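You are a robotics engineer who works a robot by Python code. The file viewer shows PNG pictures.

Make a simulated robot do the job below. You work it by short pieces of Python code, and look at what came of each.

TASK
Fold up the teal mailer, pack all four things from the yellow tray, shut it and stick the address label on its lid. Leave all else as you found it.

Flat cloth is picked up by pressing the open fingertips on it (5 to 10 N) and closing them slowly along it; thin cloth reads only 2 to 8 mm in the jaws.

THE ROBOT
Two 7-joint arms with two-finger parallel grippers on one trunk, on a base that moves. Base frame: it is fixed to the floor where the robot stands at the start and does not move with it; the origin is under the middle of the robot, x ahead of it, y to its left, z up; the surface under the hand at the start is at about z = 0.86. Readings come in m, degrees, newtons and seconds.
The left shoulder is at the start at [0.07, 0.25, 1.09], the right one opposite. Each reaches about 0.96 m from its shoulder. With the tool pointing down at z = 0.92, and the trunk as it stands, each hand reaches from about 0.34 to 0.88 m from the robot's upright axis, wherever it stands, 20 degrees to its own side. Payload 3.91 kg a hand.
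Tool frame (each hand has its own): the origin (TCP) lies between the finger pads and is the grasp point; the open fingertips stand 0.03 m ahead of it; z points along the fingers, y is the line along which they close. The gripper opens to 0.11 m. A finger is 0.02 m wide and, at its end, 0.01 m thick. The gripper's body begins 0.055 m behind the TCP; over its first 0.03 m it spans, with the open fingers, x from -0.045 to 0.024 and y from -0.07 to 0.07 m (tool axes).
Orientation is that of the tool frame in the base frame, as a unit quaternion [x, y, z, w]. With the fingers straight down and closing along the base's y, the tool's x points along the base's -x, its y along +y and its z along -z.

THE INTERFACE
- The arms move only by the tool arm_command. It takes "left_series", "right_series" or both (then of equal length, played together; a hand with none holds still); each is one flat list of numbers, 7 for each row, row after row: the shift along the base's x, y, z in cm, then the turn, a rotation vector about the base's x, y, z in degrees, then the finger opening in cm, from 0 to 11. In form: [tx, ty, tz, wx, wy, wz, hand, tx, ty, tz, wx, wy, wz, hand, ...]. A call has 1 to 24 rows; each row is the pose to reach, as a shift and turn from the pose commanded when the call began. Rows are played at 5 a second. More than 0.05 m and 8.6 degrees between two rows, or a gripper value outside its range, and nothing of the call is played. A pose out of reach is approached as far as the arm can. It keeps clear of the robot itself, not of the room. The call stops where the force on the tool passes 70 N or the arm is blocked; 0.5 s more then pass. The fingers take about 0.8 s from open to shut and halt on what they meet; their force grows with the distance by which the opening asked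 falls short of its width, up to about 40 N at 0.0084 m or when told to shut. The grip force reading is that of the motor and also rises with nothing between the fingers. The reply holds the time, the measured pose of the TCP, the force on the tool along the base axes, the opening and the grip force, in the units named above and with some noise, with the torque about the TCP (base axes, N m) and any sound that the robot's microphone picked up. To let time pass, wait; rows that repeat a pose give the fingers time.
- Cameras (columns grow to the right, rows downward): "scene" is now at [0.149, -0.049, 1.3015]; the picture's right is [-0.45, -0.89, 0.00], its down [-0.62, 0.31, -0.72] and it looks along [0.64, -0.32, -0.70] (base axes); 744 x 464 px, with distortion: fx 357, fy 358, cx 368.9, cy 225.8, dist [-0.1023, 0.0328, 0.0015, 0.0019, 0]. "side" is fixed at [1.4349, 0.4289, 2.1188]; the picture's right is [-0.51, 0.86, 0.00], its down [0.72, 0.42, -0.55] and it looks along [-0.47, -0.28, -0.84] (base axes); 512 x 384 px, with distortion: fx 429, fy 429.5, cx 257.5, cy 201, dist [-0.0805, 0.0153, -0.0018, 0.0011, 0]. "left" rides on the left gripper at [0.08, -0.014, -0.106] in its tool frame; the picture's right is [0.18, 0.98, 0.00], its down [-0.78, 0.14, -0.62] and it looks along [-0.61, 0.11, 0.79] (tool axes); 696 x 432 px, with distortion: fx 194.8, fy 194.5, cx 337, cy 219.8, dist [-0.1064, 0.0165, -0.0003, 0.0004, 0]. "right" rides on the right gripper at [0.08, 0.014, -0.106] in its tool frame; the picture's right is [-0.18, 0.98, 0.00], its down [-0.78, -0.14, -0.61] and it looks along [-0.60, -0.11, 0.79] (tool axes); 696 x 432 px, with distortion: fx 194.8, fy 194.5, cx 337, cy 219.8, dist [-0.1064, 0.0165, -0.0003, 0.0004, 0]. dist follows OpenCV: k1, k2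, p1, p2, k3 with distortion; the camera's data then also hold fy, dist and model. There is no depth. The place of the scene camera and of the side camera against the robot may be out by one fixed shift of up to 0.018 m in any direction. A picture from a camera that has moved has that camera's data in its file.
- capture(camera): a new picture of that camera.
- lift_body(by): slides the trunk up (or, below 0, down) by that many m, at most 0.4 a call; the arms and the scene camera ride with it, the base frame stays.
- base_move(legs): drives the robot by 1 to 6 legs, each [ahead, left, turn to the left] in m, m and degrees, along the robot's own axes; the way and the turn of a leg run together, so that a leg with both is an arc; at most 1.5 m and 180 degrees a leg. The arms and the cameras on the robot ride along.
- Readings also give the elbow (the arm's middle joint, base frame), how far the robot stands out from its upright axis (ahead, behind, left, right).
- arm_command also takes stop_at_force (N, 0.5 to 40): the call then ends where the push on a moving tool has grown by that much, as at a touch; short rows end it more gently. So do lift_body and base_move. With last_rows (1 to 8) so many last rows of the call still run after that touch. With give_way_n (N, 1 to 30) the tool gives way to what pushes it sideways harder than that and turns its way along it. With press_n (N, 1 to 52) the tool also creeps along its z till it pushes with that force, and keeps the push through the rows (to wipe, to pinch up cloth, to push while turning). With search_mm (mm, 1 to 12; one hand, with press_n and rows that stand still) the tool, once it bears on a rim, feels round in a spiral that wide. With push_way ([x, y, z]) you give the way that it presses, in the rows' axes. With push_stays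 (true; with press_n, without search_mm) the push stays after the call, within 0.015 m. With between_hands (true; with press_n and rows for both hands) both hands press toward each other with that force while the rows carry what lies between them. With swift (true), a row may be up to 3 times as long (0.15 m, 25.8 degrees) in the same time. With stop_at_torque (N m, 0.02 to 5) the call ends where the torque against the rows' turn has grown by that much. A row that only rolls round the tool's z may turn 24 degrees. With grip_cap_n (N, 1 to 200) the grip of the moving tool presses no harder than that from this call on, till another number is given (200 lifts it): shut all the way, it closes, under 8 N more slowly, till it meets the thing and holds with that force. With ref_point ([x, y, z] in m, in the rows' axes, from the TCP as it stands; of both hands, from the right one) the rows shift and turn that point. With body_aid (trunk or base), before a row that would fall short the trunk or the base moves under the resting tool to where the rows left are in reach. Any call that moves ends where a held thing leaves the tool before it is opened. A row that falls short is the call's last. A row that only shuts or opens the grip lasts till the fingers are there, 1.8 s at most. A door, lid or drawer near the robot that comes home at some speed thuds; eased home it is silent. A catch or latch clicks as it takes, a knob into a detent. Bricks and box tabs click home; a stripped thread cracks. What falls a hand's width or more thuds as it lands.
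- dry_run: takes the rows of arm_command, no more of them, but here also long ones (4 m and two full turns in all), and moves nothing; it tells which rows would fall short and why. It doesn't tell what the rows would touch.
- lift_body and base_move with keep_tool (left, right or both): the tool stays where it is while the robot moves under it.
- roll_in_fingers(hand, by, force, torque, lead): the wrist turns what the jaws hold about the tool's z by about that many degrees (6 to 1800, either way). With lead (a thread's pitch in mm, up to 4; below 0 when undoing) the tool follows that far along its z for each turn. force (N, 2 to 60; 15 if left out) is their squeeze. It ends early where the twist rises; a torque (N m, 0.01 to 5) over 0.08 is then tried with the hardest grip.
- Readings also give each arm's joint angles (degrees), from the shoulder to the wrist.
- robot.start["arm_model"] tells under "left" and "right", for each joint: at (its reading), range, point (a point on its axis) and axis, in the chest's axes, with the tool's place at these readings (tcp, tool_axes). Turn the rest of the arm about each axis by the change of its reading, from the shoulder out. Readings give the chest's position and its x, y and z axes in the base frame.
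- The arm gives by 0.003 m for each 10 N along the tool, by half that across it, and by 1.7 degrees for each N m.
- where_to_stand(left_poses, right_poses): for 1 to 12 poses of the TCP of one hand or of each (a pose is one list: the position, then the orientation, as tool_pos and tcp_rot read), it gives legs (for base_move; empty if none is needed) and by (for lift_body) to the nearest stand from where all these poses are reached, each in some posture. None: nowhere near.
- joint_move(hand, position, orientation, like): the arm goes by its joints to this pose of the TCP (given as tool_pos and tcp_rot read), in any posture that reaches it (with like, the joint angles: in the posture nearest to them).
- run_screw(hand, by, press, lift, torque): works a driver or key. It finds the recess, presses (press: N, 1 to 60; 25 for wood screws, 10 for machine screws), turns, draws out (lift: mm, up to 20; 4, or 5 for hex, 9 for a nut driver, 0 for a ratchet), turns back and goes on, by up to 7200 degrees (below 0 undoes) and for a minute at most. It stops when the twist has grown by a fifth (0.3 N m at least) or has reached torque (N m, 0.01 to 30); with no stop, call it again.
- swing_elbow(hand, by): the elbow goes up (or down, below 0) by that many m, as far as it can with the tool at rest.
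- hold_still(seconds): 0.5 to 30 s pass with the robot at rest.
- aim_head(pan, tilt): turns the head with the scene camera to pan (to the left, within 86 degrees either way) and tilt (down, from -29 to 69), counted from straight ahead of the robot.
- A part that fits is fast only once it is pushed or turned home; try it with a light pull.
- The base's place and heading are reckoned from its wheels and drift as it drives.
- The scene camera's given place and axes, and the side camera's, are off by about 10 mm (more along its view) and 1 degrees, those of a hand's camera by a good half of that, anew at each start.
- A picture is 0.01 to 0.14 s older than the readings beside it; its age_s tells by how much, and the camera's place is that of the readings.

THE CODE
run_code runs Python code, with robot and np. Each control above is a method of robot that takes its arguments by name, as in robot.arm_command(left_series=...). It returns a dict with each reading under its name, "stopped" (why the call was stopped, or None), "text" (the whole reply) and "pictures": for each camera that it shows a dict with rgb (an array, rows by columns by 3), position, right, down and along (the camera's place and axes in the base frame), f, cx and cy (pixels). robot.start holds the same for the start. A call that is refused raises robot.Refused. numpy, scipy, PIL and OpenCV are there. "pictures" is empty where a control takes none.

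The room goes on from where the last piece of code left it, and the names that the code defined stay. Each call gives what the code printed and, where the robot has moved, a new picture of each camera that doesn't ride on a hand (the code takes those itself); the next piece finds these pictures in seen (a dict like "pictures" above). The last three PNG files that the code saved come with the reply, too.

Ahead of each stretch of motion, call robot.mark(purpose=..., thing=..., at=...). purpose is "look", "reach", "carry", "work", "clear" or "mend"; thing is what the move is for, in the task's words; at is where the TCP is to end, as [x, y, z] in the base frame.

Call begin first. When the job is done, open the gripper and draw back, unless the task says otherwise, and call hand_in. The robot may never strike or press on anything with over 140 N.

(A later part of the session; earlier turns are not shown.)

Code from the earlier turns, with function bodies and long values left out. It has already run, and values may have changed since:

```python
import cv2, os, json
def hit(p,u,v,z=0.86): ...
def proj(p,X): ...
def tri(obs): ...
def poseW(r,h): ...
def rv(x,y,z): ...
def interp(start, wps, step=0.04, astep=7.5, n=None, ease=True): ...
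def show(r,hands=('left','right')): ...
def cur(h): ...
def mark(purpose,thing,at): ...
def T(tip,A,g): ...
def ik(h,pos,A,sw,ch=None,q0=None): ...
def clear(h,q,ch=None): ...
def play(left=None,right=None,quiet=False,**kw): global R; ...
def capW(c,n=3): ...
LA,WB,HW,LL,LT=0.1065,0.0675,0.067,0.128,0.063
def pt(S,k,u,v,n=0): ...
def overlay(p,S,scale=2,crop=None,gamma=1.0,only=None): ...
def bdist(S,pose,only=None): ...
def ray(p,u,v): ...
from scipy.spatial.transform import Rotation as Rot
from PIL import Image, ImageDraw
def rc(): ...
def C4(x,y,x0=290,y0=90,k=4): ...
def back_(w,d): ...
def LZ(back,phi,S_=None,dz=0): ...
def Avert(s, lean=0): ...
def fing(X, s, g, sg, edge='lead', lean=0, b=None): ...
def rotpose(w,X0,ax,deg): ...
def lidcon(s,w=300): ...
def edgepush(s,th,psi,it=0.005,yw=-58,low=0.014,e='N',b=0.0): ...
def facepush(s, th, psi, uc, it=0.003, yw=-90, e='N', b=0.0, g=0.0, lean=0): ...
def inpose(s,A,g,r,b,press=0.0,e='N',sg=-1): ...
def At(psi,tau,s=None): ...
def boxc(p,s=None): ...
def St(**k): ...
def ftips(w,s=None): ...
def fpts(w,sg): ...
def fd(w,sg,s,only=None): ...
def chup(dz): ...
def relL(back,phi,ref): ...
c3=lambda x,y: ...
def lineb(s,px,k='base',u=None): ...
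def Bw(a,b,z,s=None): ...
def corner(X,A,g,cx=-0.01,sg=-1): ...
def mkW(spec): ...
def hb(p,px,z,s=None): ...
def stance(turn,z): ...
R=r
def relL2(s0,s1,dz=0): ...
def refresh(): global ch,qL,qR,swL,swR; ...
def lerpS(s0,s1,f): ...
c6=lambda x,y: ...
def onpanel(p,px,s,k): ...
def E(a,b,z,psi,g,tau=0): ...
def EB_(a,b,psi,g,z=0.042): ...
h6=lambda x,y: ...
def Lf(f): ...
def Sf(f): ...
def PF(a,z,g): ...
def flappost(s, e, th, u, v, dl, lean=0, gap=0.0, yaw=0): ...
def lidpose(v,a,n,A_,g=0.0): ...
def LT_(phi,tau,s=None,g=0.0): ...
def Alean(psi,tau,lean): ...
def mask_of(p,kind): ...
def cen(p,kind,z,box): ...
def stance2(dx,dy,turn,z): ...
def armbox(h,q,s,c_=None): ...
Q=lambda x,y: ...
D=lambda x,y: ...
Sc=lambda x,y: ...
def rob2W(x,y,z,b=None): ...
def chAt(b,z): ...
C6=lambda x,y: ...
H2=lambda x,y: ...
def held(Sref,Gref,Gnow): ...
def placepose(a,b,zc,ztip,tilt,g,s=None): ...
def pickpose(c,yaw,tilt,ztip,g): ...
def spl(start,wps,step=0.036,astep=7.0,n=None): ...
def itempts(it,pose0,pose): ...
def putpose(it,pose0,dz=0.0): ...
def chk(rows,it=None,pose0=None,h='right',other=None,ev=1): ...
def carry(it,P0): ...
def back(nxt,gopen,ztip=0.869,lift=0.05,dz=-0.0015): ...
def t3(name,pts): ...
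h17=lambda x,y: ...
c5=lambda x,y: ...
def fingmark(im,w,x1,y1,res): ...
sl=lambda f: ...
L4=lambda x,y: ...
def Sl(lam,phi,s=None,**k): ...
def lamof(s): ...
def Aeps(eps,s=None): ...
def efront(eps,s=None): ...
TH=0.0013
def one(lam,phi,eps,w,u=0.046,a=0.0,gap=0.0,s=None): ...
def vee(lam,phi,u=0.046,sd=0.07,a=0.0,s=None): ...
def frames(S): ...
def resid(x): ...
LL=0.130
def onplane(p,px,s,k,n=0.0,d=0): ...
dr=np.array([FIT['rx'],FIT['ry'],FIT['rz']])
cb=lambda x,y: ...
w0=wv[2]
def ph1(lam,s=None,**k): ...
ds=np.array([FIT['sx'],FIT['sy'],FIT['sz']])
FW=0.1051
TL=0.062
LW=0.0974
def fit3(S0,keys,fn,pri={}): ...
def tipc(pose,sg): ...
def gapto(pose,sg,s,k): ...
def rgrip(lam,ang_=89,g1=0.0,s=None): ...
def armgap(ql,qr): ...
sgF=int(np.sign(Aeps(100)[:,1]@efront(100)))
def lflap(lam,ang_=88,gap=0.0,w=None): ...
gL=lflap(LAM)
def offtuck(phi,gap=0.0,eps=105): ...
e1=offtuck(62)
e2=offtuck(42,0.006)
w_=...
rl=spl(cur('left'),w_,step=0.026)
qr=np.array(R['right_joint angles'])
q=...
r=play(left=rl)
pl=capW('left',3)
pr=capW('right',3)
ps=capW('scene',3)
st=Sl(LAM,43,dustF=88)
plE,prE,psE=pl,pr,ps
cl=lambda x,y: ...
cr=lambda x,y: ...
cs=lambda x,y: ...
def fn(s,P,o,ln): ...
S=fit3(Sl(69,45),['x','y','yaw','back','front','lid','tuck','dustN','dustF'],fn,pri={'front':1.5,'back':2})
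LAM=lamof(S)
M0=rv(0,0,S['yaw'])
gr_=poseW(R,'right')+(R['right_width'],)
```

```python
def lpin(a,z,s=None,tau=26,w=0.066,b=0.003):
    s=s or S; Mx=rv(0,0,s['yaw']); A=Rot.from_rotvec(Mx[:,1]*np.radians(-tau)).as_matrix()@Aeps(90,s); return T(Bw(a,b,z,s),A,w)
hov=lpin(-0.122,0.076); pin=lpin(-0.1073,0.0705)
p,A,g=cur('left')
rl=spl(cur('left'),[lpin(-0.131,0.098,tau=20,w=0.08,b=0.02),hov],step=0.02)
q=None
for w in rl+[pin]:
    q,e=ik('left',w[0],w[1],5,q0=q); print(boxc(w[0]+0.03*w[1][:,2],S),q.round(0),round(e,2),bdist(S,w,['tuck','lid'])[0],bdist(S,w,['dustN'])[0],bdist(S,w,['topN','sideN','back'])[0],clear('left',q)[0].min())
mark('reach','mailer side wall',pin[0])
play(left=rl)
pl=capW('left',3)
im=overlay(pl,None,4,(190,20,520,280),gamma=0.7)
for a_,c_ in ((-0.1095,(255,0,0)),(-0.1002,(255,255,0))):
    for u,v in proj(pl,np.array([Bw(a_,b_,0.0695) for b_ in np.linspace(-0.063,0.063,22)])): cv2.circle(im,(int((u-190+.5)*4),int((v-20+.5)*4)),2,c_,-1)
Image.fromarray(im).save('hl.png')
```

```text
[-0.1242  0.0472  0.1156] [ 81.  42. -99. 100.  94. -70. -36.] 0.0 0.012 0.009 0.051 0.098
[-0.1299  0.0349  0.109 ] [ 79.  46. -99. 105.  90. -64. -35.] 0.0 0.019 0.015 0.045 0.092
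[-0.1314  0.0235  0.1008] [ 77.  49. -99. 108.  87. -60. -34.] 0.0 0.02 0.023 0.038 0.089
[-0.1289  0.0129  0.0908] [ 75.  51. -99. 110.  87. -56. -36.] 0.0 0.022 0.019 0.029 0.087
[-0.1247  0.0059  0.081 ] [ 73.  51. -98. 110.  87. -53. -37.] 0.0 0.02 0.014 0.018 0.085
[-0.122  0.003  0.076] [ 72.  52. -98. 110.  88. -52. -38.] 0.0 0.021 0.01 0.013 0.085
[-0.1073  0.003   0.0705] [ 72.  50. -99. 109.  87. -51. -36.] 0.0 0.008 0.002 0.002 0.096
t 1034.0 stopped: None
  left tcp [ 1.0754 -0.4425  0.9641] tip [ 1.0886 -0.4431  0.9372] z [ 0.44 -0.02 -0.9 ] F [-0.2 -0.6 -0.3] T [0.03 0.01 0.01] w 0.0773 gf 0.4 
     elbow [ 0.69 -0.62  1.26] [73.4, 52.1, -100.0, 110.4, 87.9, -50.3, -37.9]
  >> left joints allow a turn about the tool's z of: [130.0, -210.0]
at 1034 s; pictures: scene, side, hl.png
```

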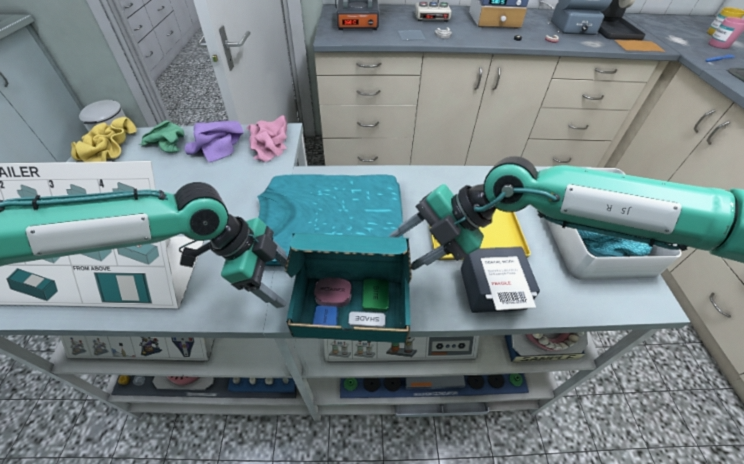

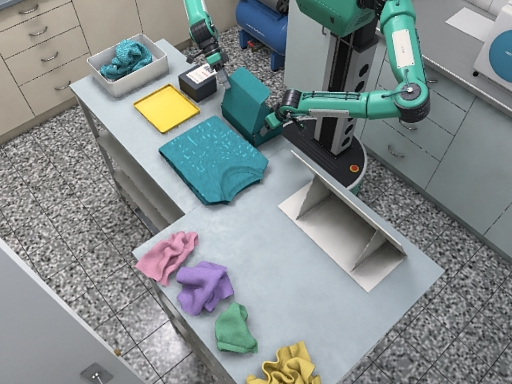

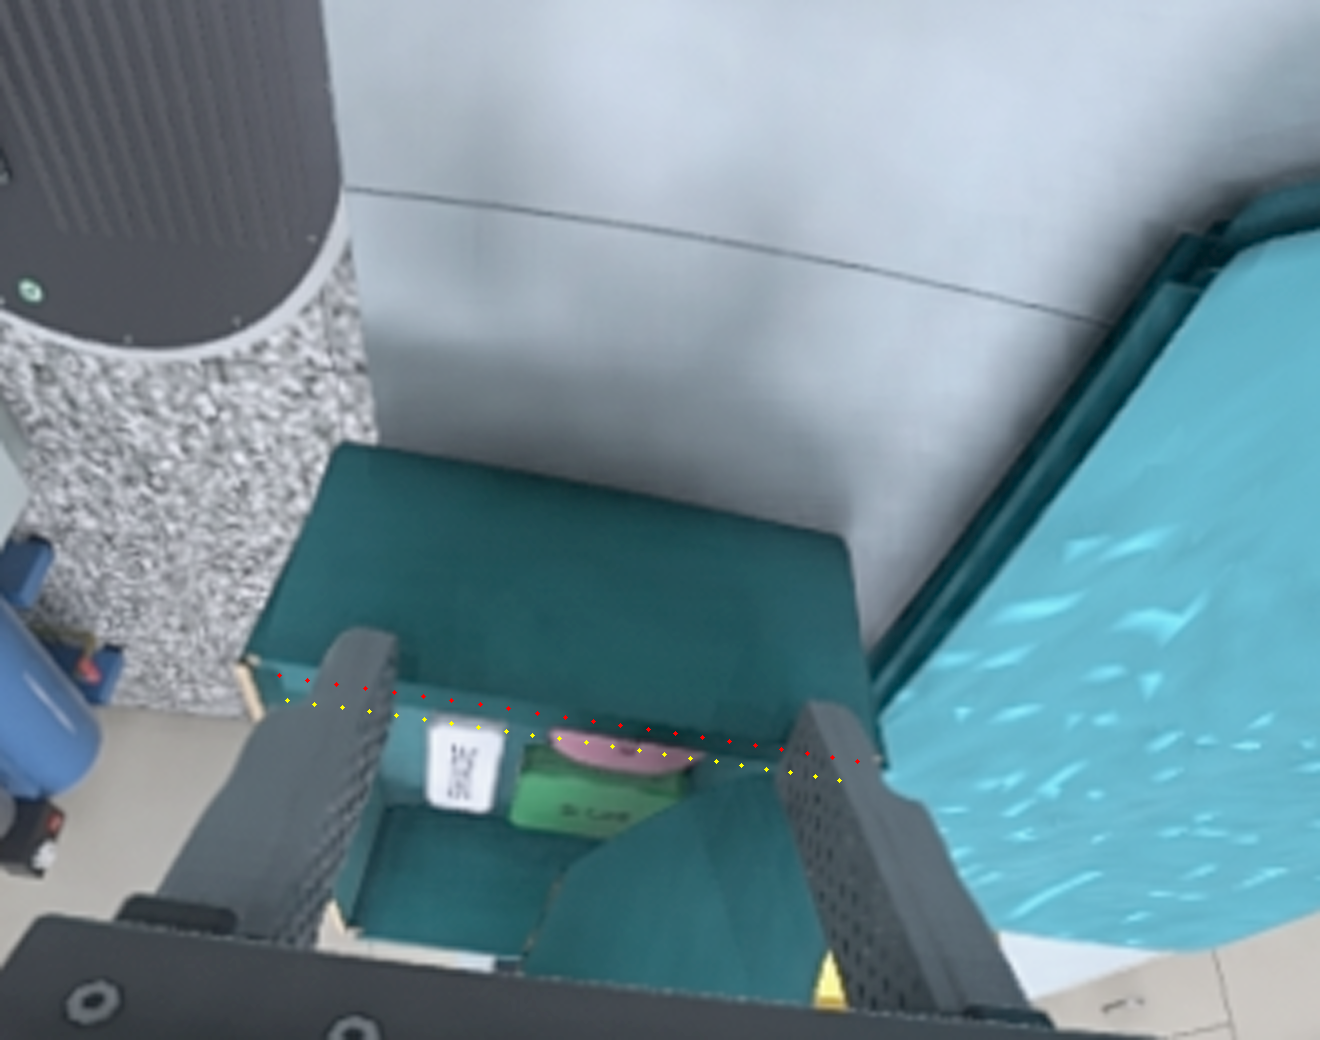

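```python
plF=pl; cf=lambda x,y:(190+(x+.5)/4-.5,20+(y+.5)/4-.5)
for nm,a_,b_ in (('front top',(167,465),(240,663)),('back top',(703,599),(882,760)),('front bot',(300,356),(343,441)),('back bot',(709,461),(846,538))):
    X,res=tri([(plE,*cl(*a_)),(plF,*cf(*b_))]); print(nm,boxc(X,S),np.round(res,4))
print('bottom on table',[boxc(hit(plF,*cf(*q),0.860),S) for q in ((343,441),(846,538))],[boxc(hit(plE,*cl(*q),0.860),S) for q in ((300,356),(709,461))])
def linetri(l1,l2):
    Ns=[];cs_=[]
    for p,a_,b_ in (l1,l2):
        n=np.cross(ray(p,*a_),ray(p,*b_)); n/=np.linalg.norm(n); Ns.append(n); cs_.append(n@np.array(p['position']))
    out=[]
    for b in (-0.035,0.04):
        bb=M0[:,1]; out.append(boxc(np.linalg.solve(np.array(Ns+[bb]),np.array(cs_+[bb@Bw(0,b,0)])),S))
    return out
print('outer edge',linetri((plE,cl(195,458),cl(665,583)),(plF,cf(270,663),cf(760,738))))
print('inner edge',linetri((plE,cl(200,485),cl(660,603)),(plF,cf(272,690),cf(700,752))))
Image.fromarray(overlay(plF,None,10,(240,165,420,225),gamma=0.55)).save('hl.png'); print(pl['age_s'] if 'age_s' in pl else '', R['left_width'])
```

```text
front top [-0.1023 -0.0745  0.0631] [0. 0.]
back top [-0.1048  0.0724  0.065 ] [0.0003 0.0003]
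front bot [-0.1086 -0.0666 -0.0025] [0.0007 0.0007]
back bot [-0.1089  0.0668  0.    ] [0.0002 0.0002]
bottom on table [array([-0.1104, -0.0656, -0.0012]), array([-0.108 ,  0.0675, -0.0012])] [array([-0.1088, -0.0666, -0.0012]), array([-0.1082,  0.0668, -0.0012])]
outer edge [array([-0.1085, -0.035 ,  0.0663]), array([-0.1078,  0.04  ,  0.0664])]
inner edge [array([-0.1033, -0.035 ,  0.0695]), array([-0.1038,  0.04  ,  0.0699])]
0.039 0.0773
at 1034 s; pictures: hl.png
```

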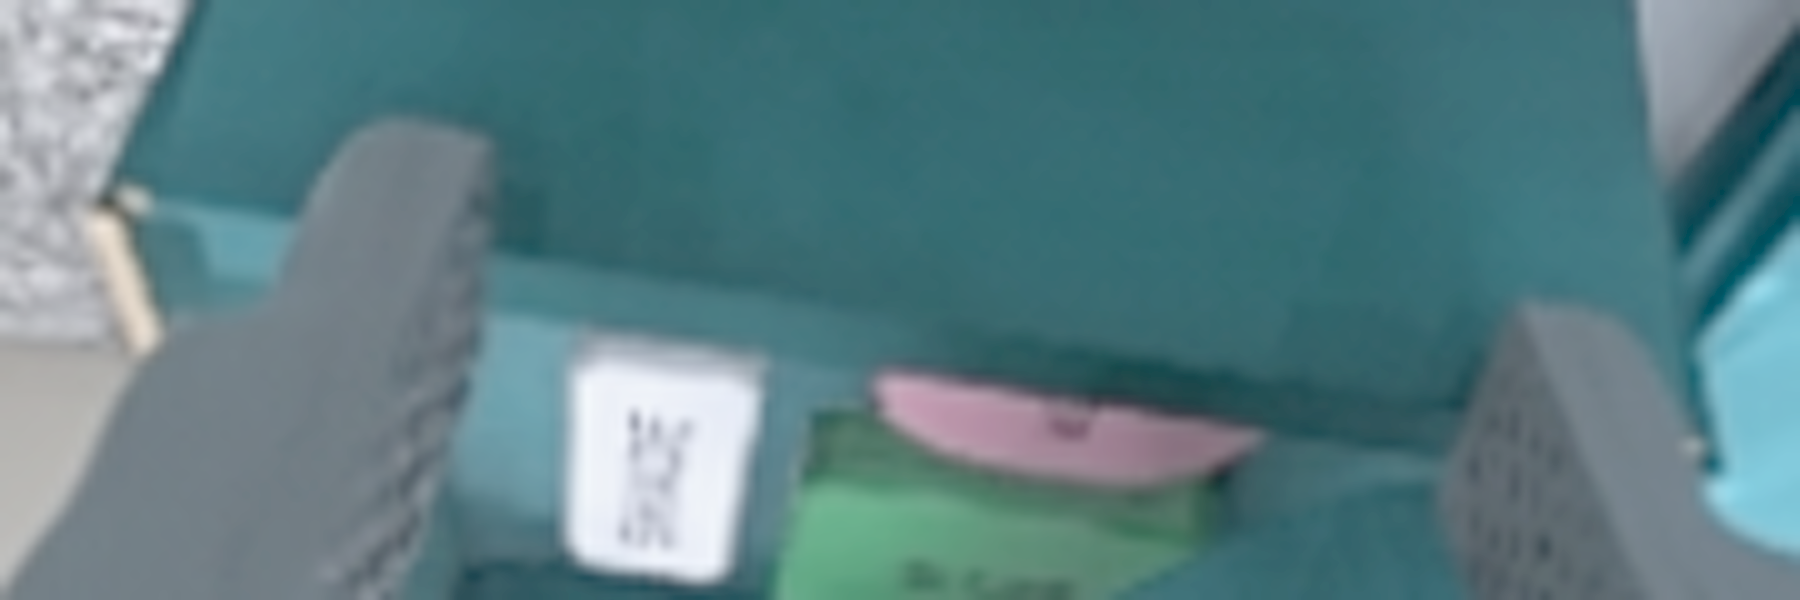

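```python
mark('work','left lid flap',pin[0])
hov=lpin(-0.122,0.076); ov1=lpin(-0.1073,0.0712)
rows=[hov]+interp(hov,[lpin(-0.114,0.0722),ov1],n=4)
r=play(left=rows)
pl=capW('left',2); ps=capW('scene',3); pr=capW('right',2)
Image.fromarray(overlay(pl,None,4,(190,20,520,280),gamma=0.65)).save('hl.png'); Image.fromarray(overlay(ps,None,7,(260,205,440,340),gamma=0.65)).save('s.png'); Image.fromarray(overlay(pr,S,4,(220,20,500,280),gamma=0.7)).save('h.png')
```

```text
t 1035.7 stopped: None
  left tcp [ 1.0898 -0.4432  0.9597] tip [ 1.103  -0.4439  0.9328] z [ 0.44 -0.02 -0.9 ] F [-0.2 -0.6 -0.3] T [0.   0.02 0.03] w 0.0679 gf 0.1 
     elbow [ 0.7  -0.61  1.25] [74.7, 50.0, -101.6, 110.2, 87.5, -49.5, -35.6]
  >> left joints allow a turn about the tool's z of: [130.0, -210.0]
at 1036 s; pictures: scene, side, hl.png, s.png, h.png
```

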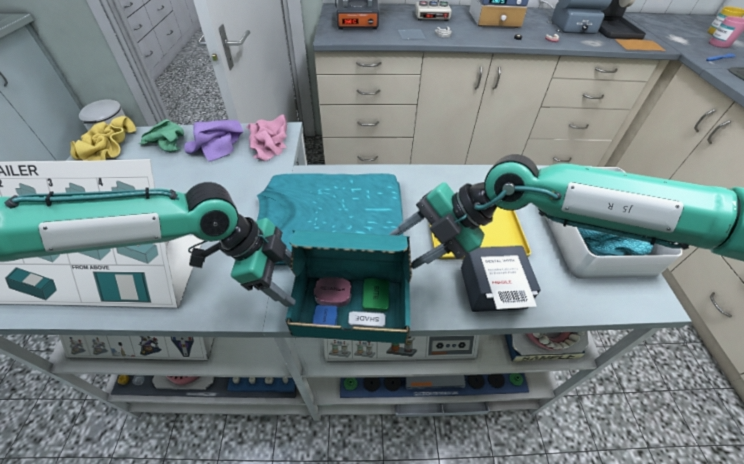

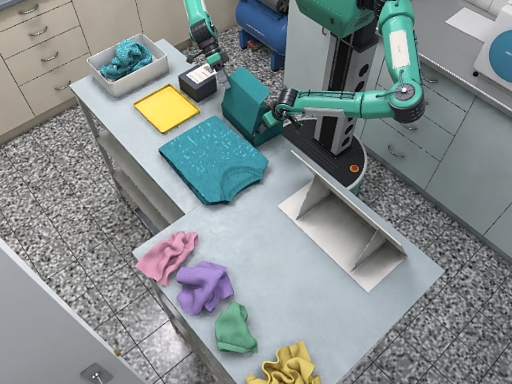

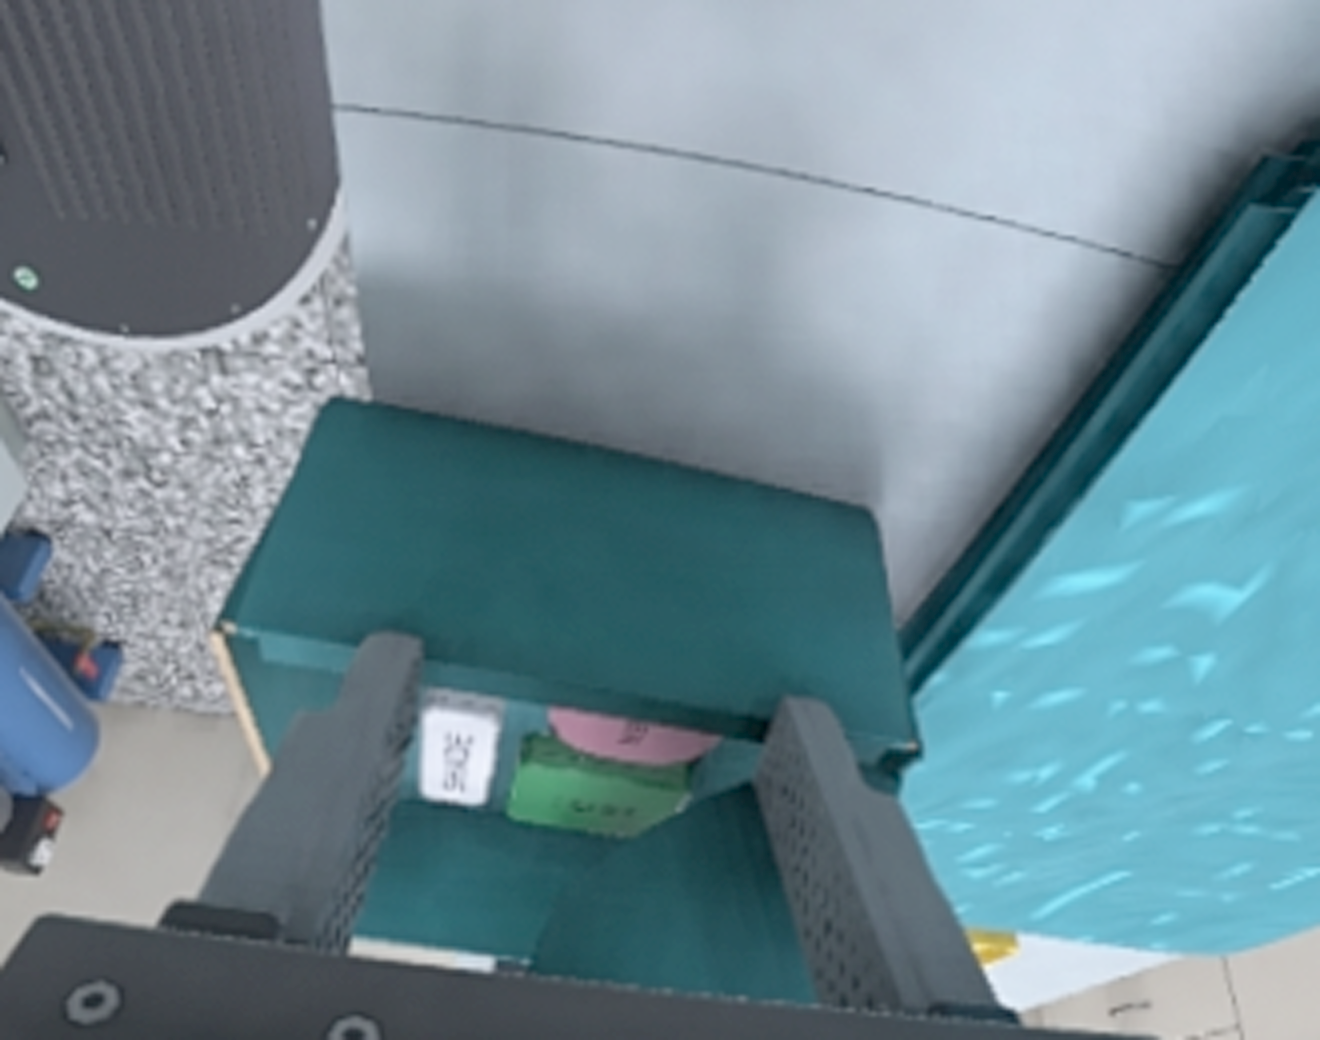

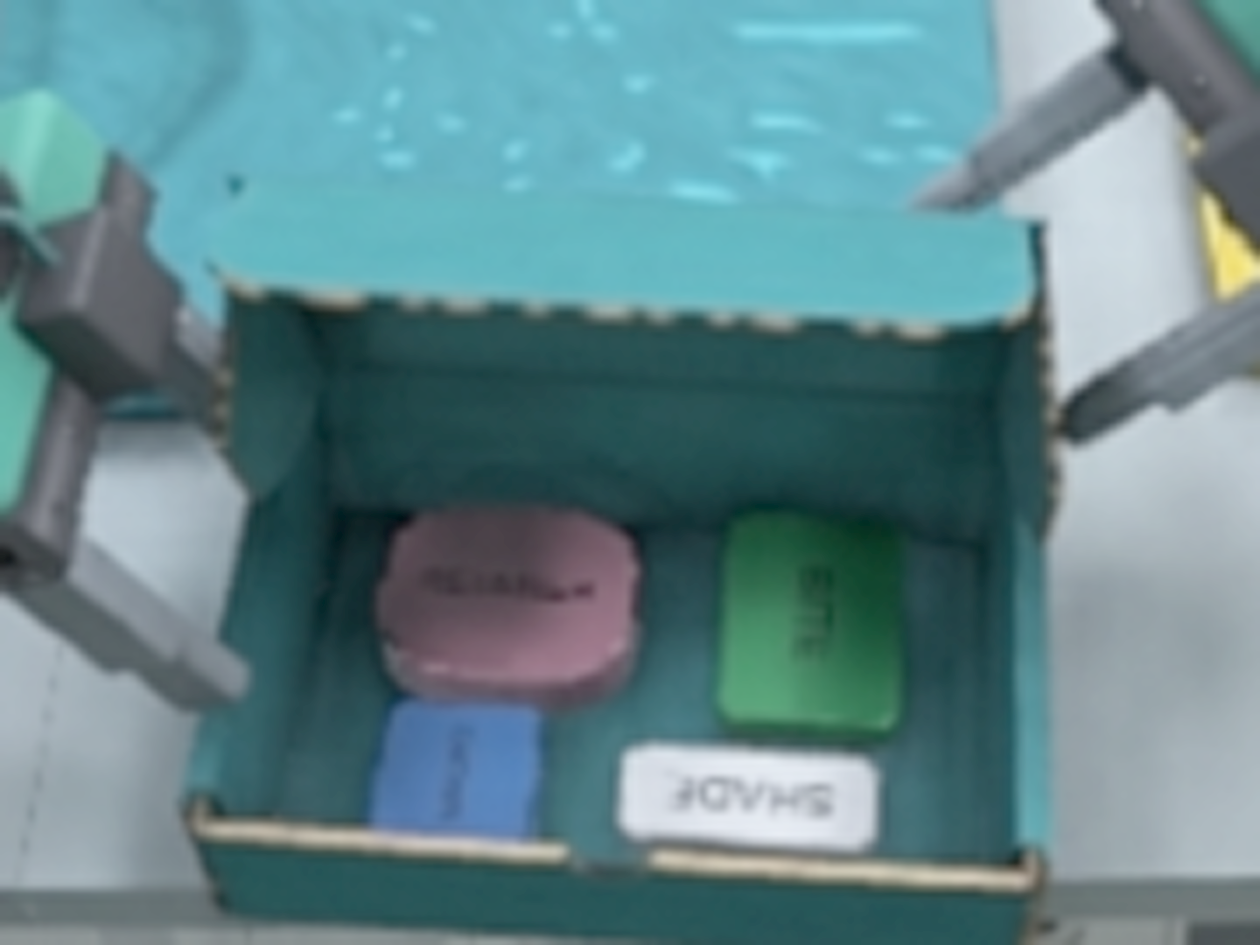

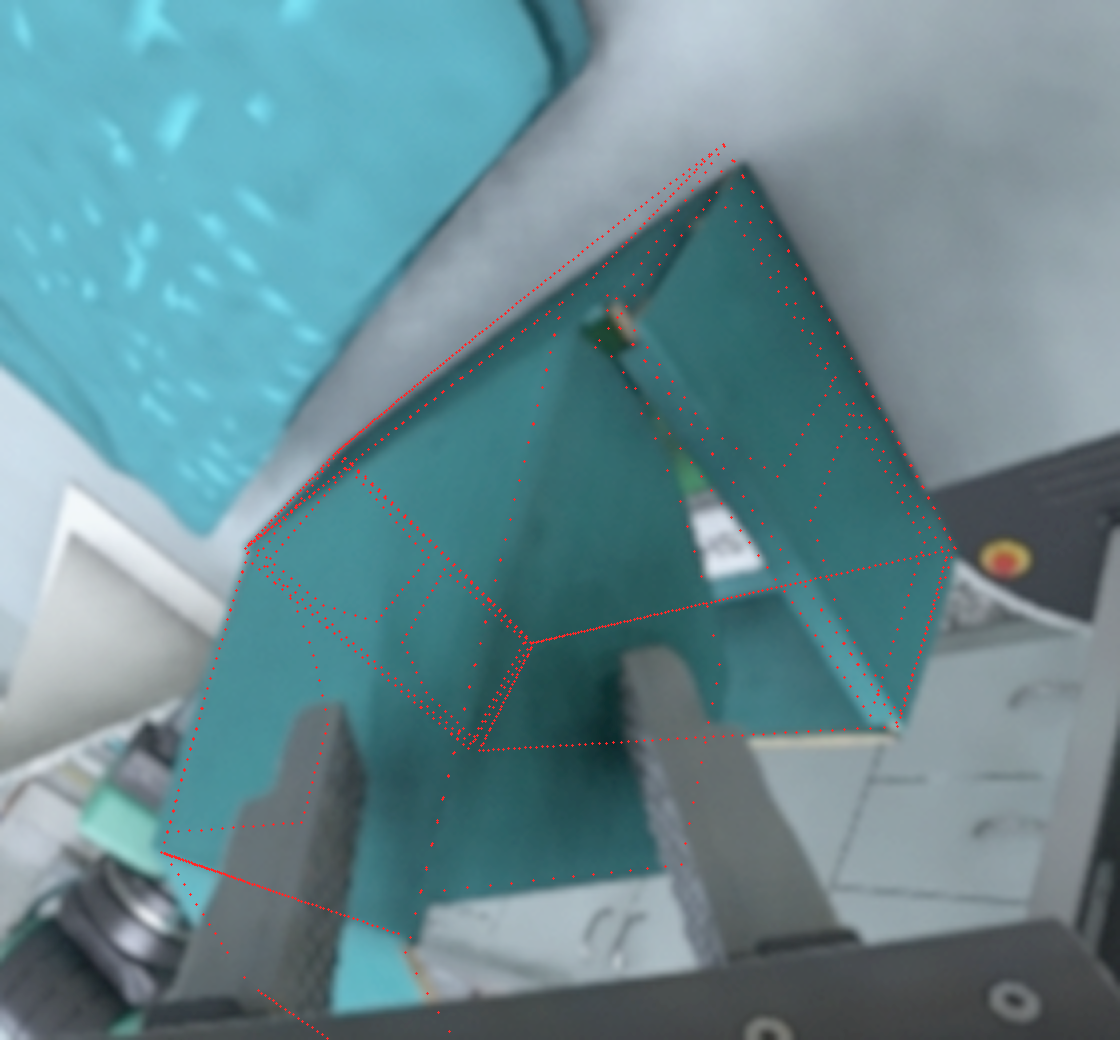

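```python
mark('work','mailer side wall',pin[0])
c=cur('left')
r=play(left=[c]*3,press_n=10,push_way=[0,0,-1],push_stays=True); show(r,('right',))
pl=capW('left',3); ps=capW('scene',3); pr=capW('right',3)
Image.fromarray(overlay(pl,None,4,(190,20,520,280),gamma=0.65)).save('hl.png'); Image.fromarray(overlay(ps,None,7,(260,205,440,345),gamma=0.65)).save('s.png'); Image.fromarray(overlay(pr,None,4,(220,20,500,280),gamma=0.65)).save('h.png')
```

```text
t 1036.6 stopped: None
  left tcp [ 1.0898 -0.4426  0.9591] tip [ 1.1031 -0.4434  0.9322] z [ 0.44 -0.03 -0.9 ] F [-0.6 -2.3 11.8] T [-0.43 -0.07 -0.04] w 0.068 gf 0.0 
     elbow [ 0.7  -0.61  1.25] [74.3, 50.0, -101.4, 109.9, 87.9, -49.4, -36.3]
  >> left joints allow a turn about the tool's z of: [130.0, -210.0]
t 1036.6 stopped: None
  right tcp [ 1.3209 -0.4219  1.0287] tip [ 1.3008 -0.4217  1.0064] z [-0.67  0.   -0.74] F [1.  0.3 0.2] T [-0.   -0.02 -0.01] w 0.0525 gf 0.1 
     elbow [ 1.76 -0.61  1.24] [71.8, 46.0, -91.0, 108.5, -81.7, 44.7, 85.9]
  >> left joints allow a turn about the tool's z of: [130.0, -210.0]
at 1037 s; pictures: scene, side, hl.png, s.png, h.png
```

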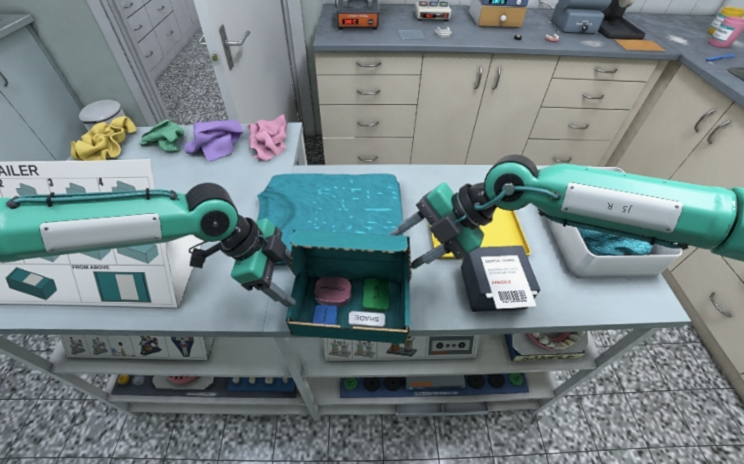

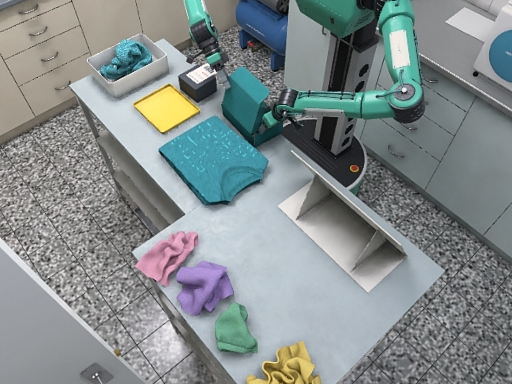

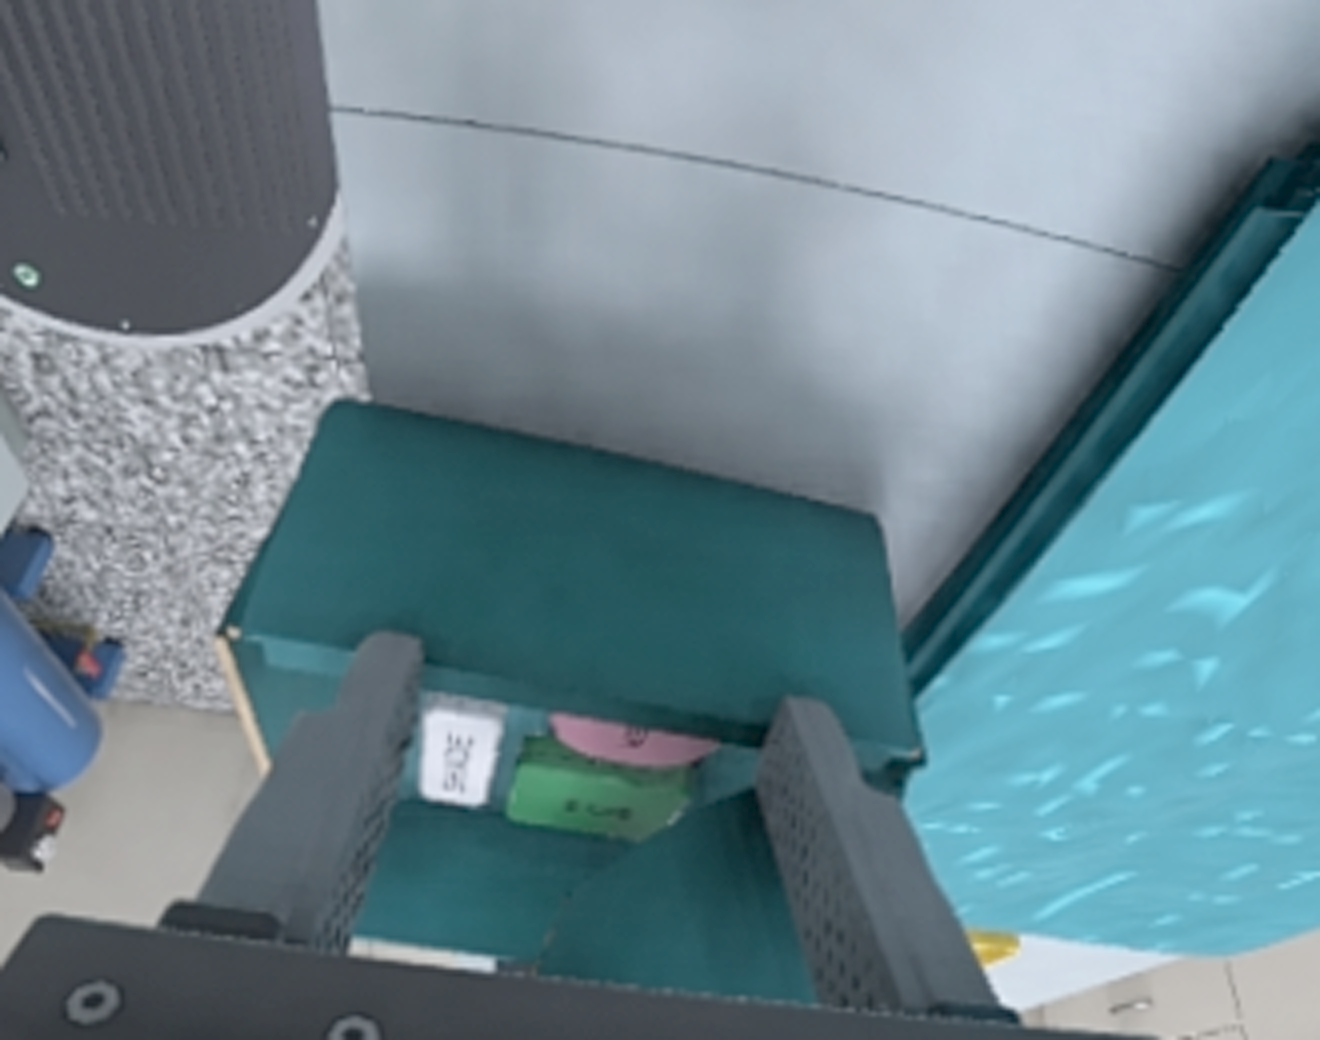

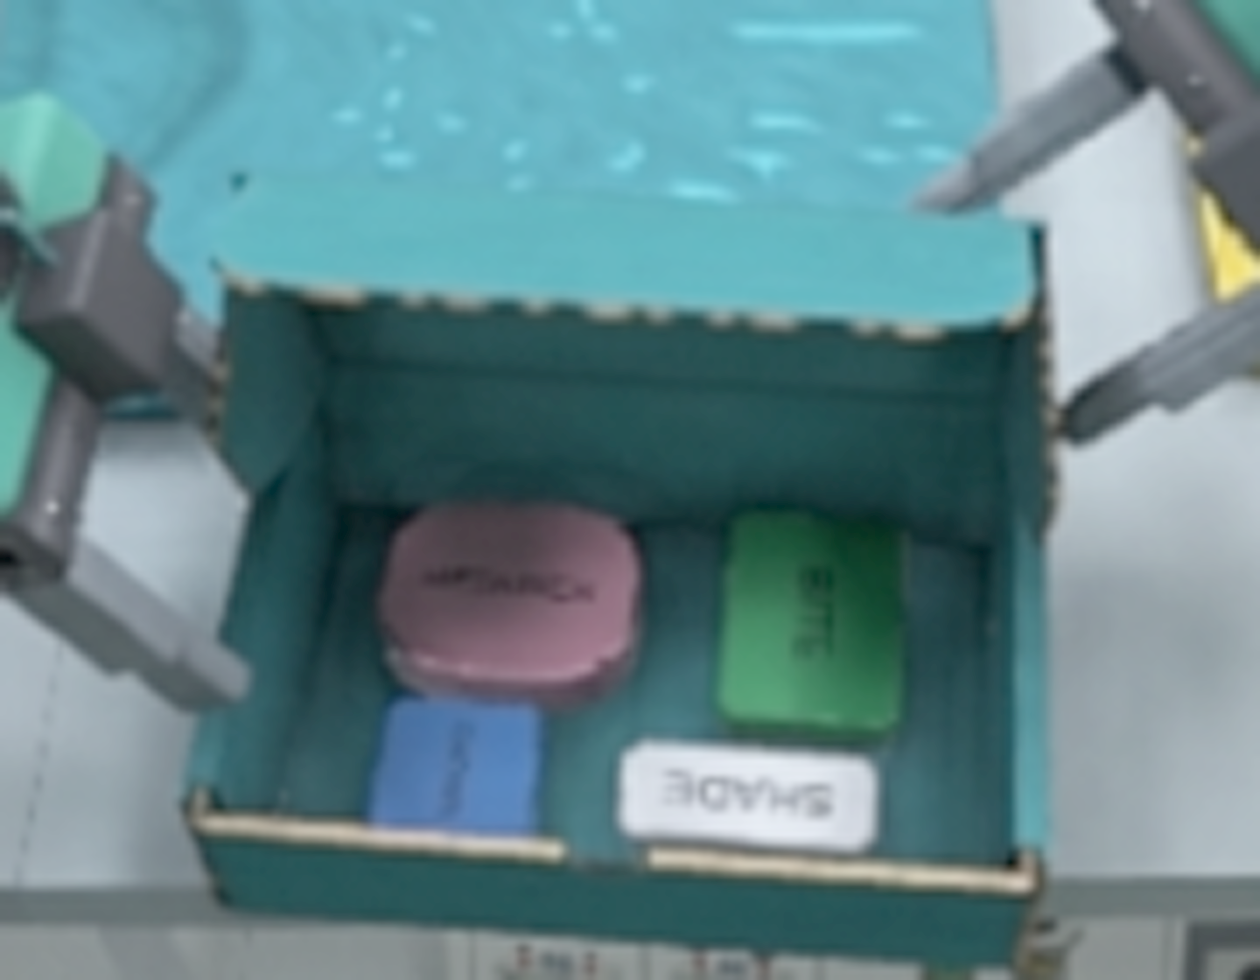

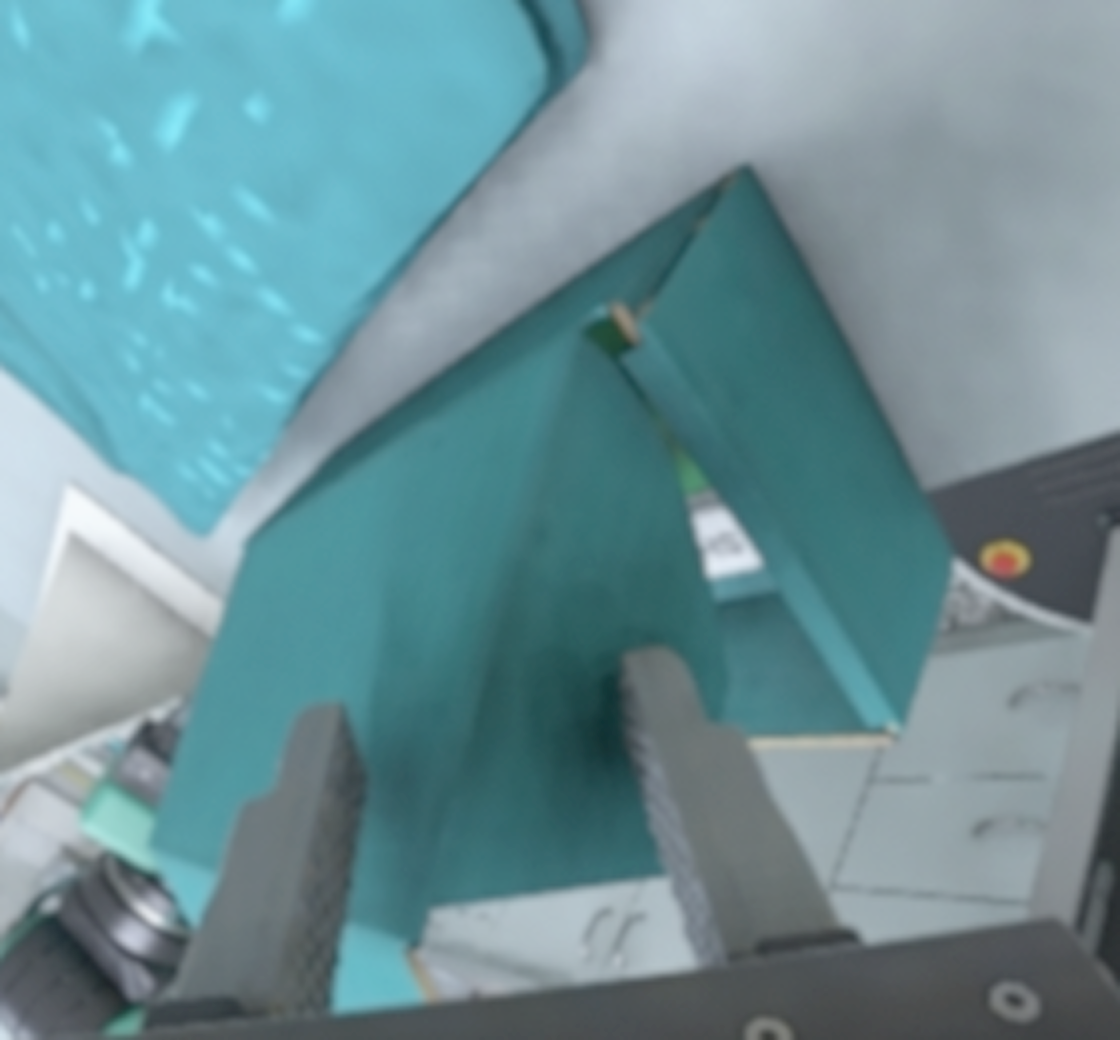

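```python
plG,prG2,psG=pl,pr,ps
cf=lambda x,y:(190+(x+.5)/4-.5,20+(y+.5)/4-.5); cr=lambda x,y:(220+(x+.5)/4-.5,20+(y+.5)/4-.5); cs=lambda x,y:(260+(x+.5)/7-.5,205+(y+.5)/7-.5)
def fn(s,P,o,ln):
    o(plG,P('base',-LA-.0012,-WB,-.0012),cf(333,400)); o(plG,P('base',-LA-.0012,WB,-.0012),cf(877,515)); o(plG,P('front',.065,-.103),cf(221,640),.6); o(plG,P('back',.065,-FW),cf(922,755),.6)
    o(prG2,P('front',.067,FW),cr(895,738),1,dr); o(prG2,P('base',LA+.0012,WB,-.0012),cr(746,165),1,dr); o(prG2,P('back',.067,FW),cr(613,305),1,dr); o(prG2,P('base',LA+.0012,-WB,-.0012),cr(950,555),.7,dr)
    o(prG2,P('tuck',0.002,.0915),cr(408,950),.7,dr); o(prG2,P('lid',LL,-LW,-.001),cr(153,845),.7,dr); o(prG2,P('dustF',0.001,.121),cr(430,910),.5,dr)
    o(prG2,P('dustF',.0574,.059),cr(726,675),.4,dr)
    o(psG,P('front',.067,-FW),cs(197,822),1.5,ds); o(psG,P('front',.067,FW),cs(1030,882),1.5,ds); o(psG,P('lid',LL,-LW),cs(237,178),1,ds); o(psG,P('lid',LL,LW),cs(1042,226),1,ds)
    o(psG,P('dustN',.0574,.104),cs(214,440),1,ds); o(psG,P('dustF',.0574,.104),cs(1054,490),.7,ds)
    for px in (cs(350,298),cs(900,331)): ln(psG,P('tuck',TL,-.08),P('tuck',TL,.08),px,1.5,ds)
S=fit3(S,['x','y','yaw','back','front','lid','tuck','dustN','dustF'],fn,pri={'front':1.5,'back':2}); LAM=lamof(S); M0=rv(0,0,S['yaw'])
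gr_=poseW(R,'right')+(R['right_width'],); print(gapto(gr_,-1,S,'lid'),gapto(gr_,1,S,'dustF'))
gl_=poseW(R,'left')+(R['left_width'],); print('left tips',boxc(tipc(gl_,-1).mean(0),S),boxc(tipc(gl_,1).mean(0),S), boxc(tipc(gl_,1)[0],S),boxc(tipc(gl_,1)[2],S))
# state after the slide with the right hand at rest
St2=dict(S,x=1.2125,y=-0.4365,yaw=-0.3)
for lam in (66,62,58,54):
    st=Sl(lam,45,St2,dustF=86); print(lam,np.round(gapto(gr_,-1,st,'lid'),4),np.round(gapto(gr_,1,st,'dustF'),4))
```

```text
{'x': 1.2102, 'y': -0.4543, 'yaw': -4.5285, 'back': 84.9317, 'front': 85.922, 'lid': 22.0718, 'tuck': 44.9019, 'dustN': 90.1898, 'dustF': 82.5842} lam 73.0
[-0.8  0.1  0.8  0.2  0.7 -0.3  0.9 -0.3  1.9  0.9  0.9 -1.2  0.3 -0.1
  1.9  1.1 -0.5  0.3 -0.3  0.9  0.7 -1.2  0.3  1.2 -1.4  0.  -1.1 -1.3
 -1.8  0.4 -0.8 -0.4 -0.   0.3 -0.1 -0.2 -0.3  0.3 -0.5 -0.2]
(np.float64(7.373355943084874e-06), np.float64(0.10056759892421324), np.float64(0.06727219949919266)) (np.float64(-0.0016135175280933634), np.float64(0.03367253574555281), np.float64(0.0809704792697224))
left tips [-0.1065 -0.0361  0.0712] [-0.1086  0.0409  0.0709] [-0.1     0.0367  0.0751] [-0.117   0.0362  0.0667]
66 [-0.0086  0.109   0.0682] [-0.0017  0.0465  0.0947]
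62 [-0.001   0.1092  0.0682] [-0.0012  0.0398  0.0977]
58 [0.0066 0.1089 0.0682] [-0.0007  0.0329  0.1003]
54 [0.0142 0.1081 0.0682] [-0.0002  0.0259  0.1023]
at 1037 s; pictures: none, as the robot has not moved
```

```python
p,A,g=cur('left'); tipL=p+0.03*A[:,2]; Qb=Rot.from_rotvec(-M0[:,0]*np.radians(0.8)).as_matrix(); c=T(tipL,Qb@A,g)
r=play(left=[c]*3,press_n=13,push_way=[0,0,-1],push_stays=True)
def abouthinge(pose,dlam,s=None):
    o=frames(s or S)['lid'][0]; Q=Rot.from_rotvec(-M0[:,0]*np.radians(dlam)).as_matrix(); return (o+Q@(pose[0]-o),Q@pose[1],pose[2])
c=cur('right'); c=(c[0]-0.0012*M0[:,0],c[1],c[2])
print(np.round(gapto(abouthinge(c,-15),-1,Sl(LAM-15,45),'lid'),4))
mark('work','mailer lid',abouthinge(c,-15)[0])
rows=[abouthinge(c,-d) for d in (1,3,5,7,9,11,13,14.5,15)]
r=play(right=rows); show(r,('left',))
pl=capW('left',3); ps=capW('scene',3); pr=capW('right',3); st=Sl(LAM-15,45,dustF=87)
Image.fromarray(overlay(pl,st,4,(190,20,520,280),gamma=0.65)).save('hl.png'); Image.fromarray(overlay(ps,None,7,(260,205,440,345),gamma=0.65)).save('s.png'); Image.fromarray(overlay(pr,st,4,(220,20,500,280),gamma=0.65)).save('h.png')
```

```text
t 1037.8 stopped: None
  left tcp [ 1.0894 -0.4436  0.9579] tip [ 1.1028 -0.4448  0.9311] z [ 0.45 -0.04 -0.89] F [-0.4 -2.2 12.7] T [-0.37 -0.09  0.02] w 0.0658 gf 1.1 
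     elbow [ 0.7  -0.61  1.25] [74.1, 49.8, -101.2, 109.3, 89.2, -49.8, -37.3]
  >> left joints allow a turn about the tool's z of: [130.0, -210.0]
[0.     0.1006 0.0678]
t 1040.5 stopped: None
  right tcp [ 1.3185 -0.447   1.0196] tip [ 1.299  -0.4411  0.9975] z [-0.65  0.2  -0.74] F [-0.4  0.4  1.2] T [ 0.03  0.08 -0.03] w 0.052 gf 0.5 
     elbow [ 1.78 -0.63  1.23] [69.8, 48.8, -93.8, 118.1, -108.4, 37.1, 98.6]
  >> right joints allow a turn about the tool's z of: [80.0, -340.0]
t 1040.5 stopped: None
  left tcp [ 1.0892 -0.4434  0.9578] tip [ 1.1026 -0.4446  0.931 ] z [ 0.45 -0.04 -0.89] F [-1.1 -2.8 12.7] T [-0.35 -0.09 -0.05] w 0.0659 gf 1.8 
     elbow [ 0.7  -0.61  1.25] [74.1, 49.8, -101.1, 109.3, 89.2, -49.8, -37.4]
  >> right joints allow a turn about the tool's z of: [80.0, -340.0]
at 1041 s; pictures: scene, side, hl.png, s.png, h.png
```

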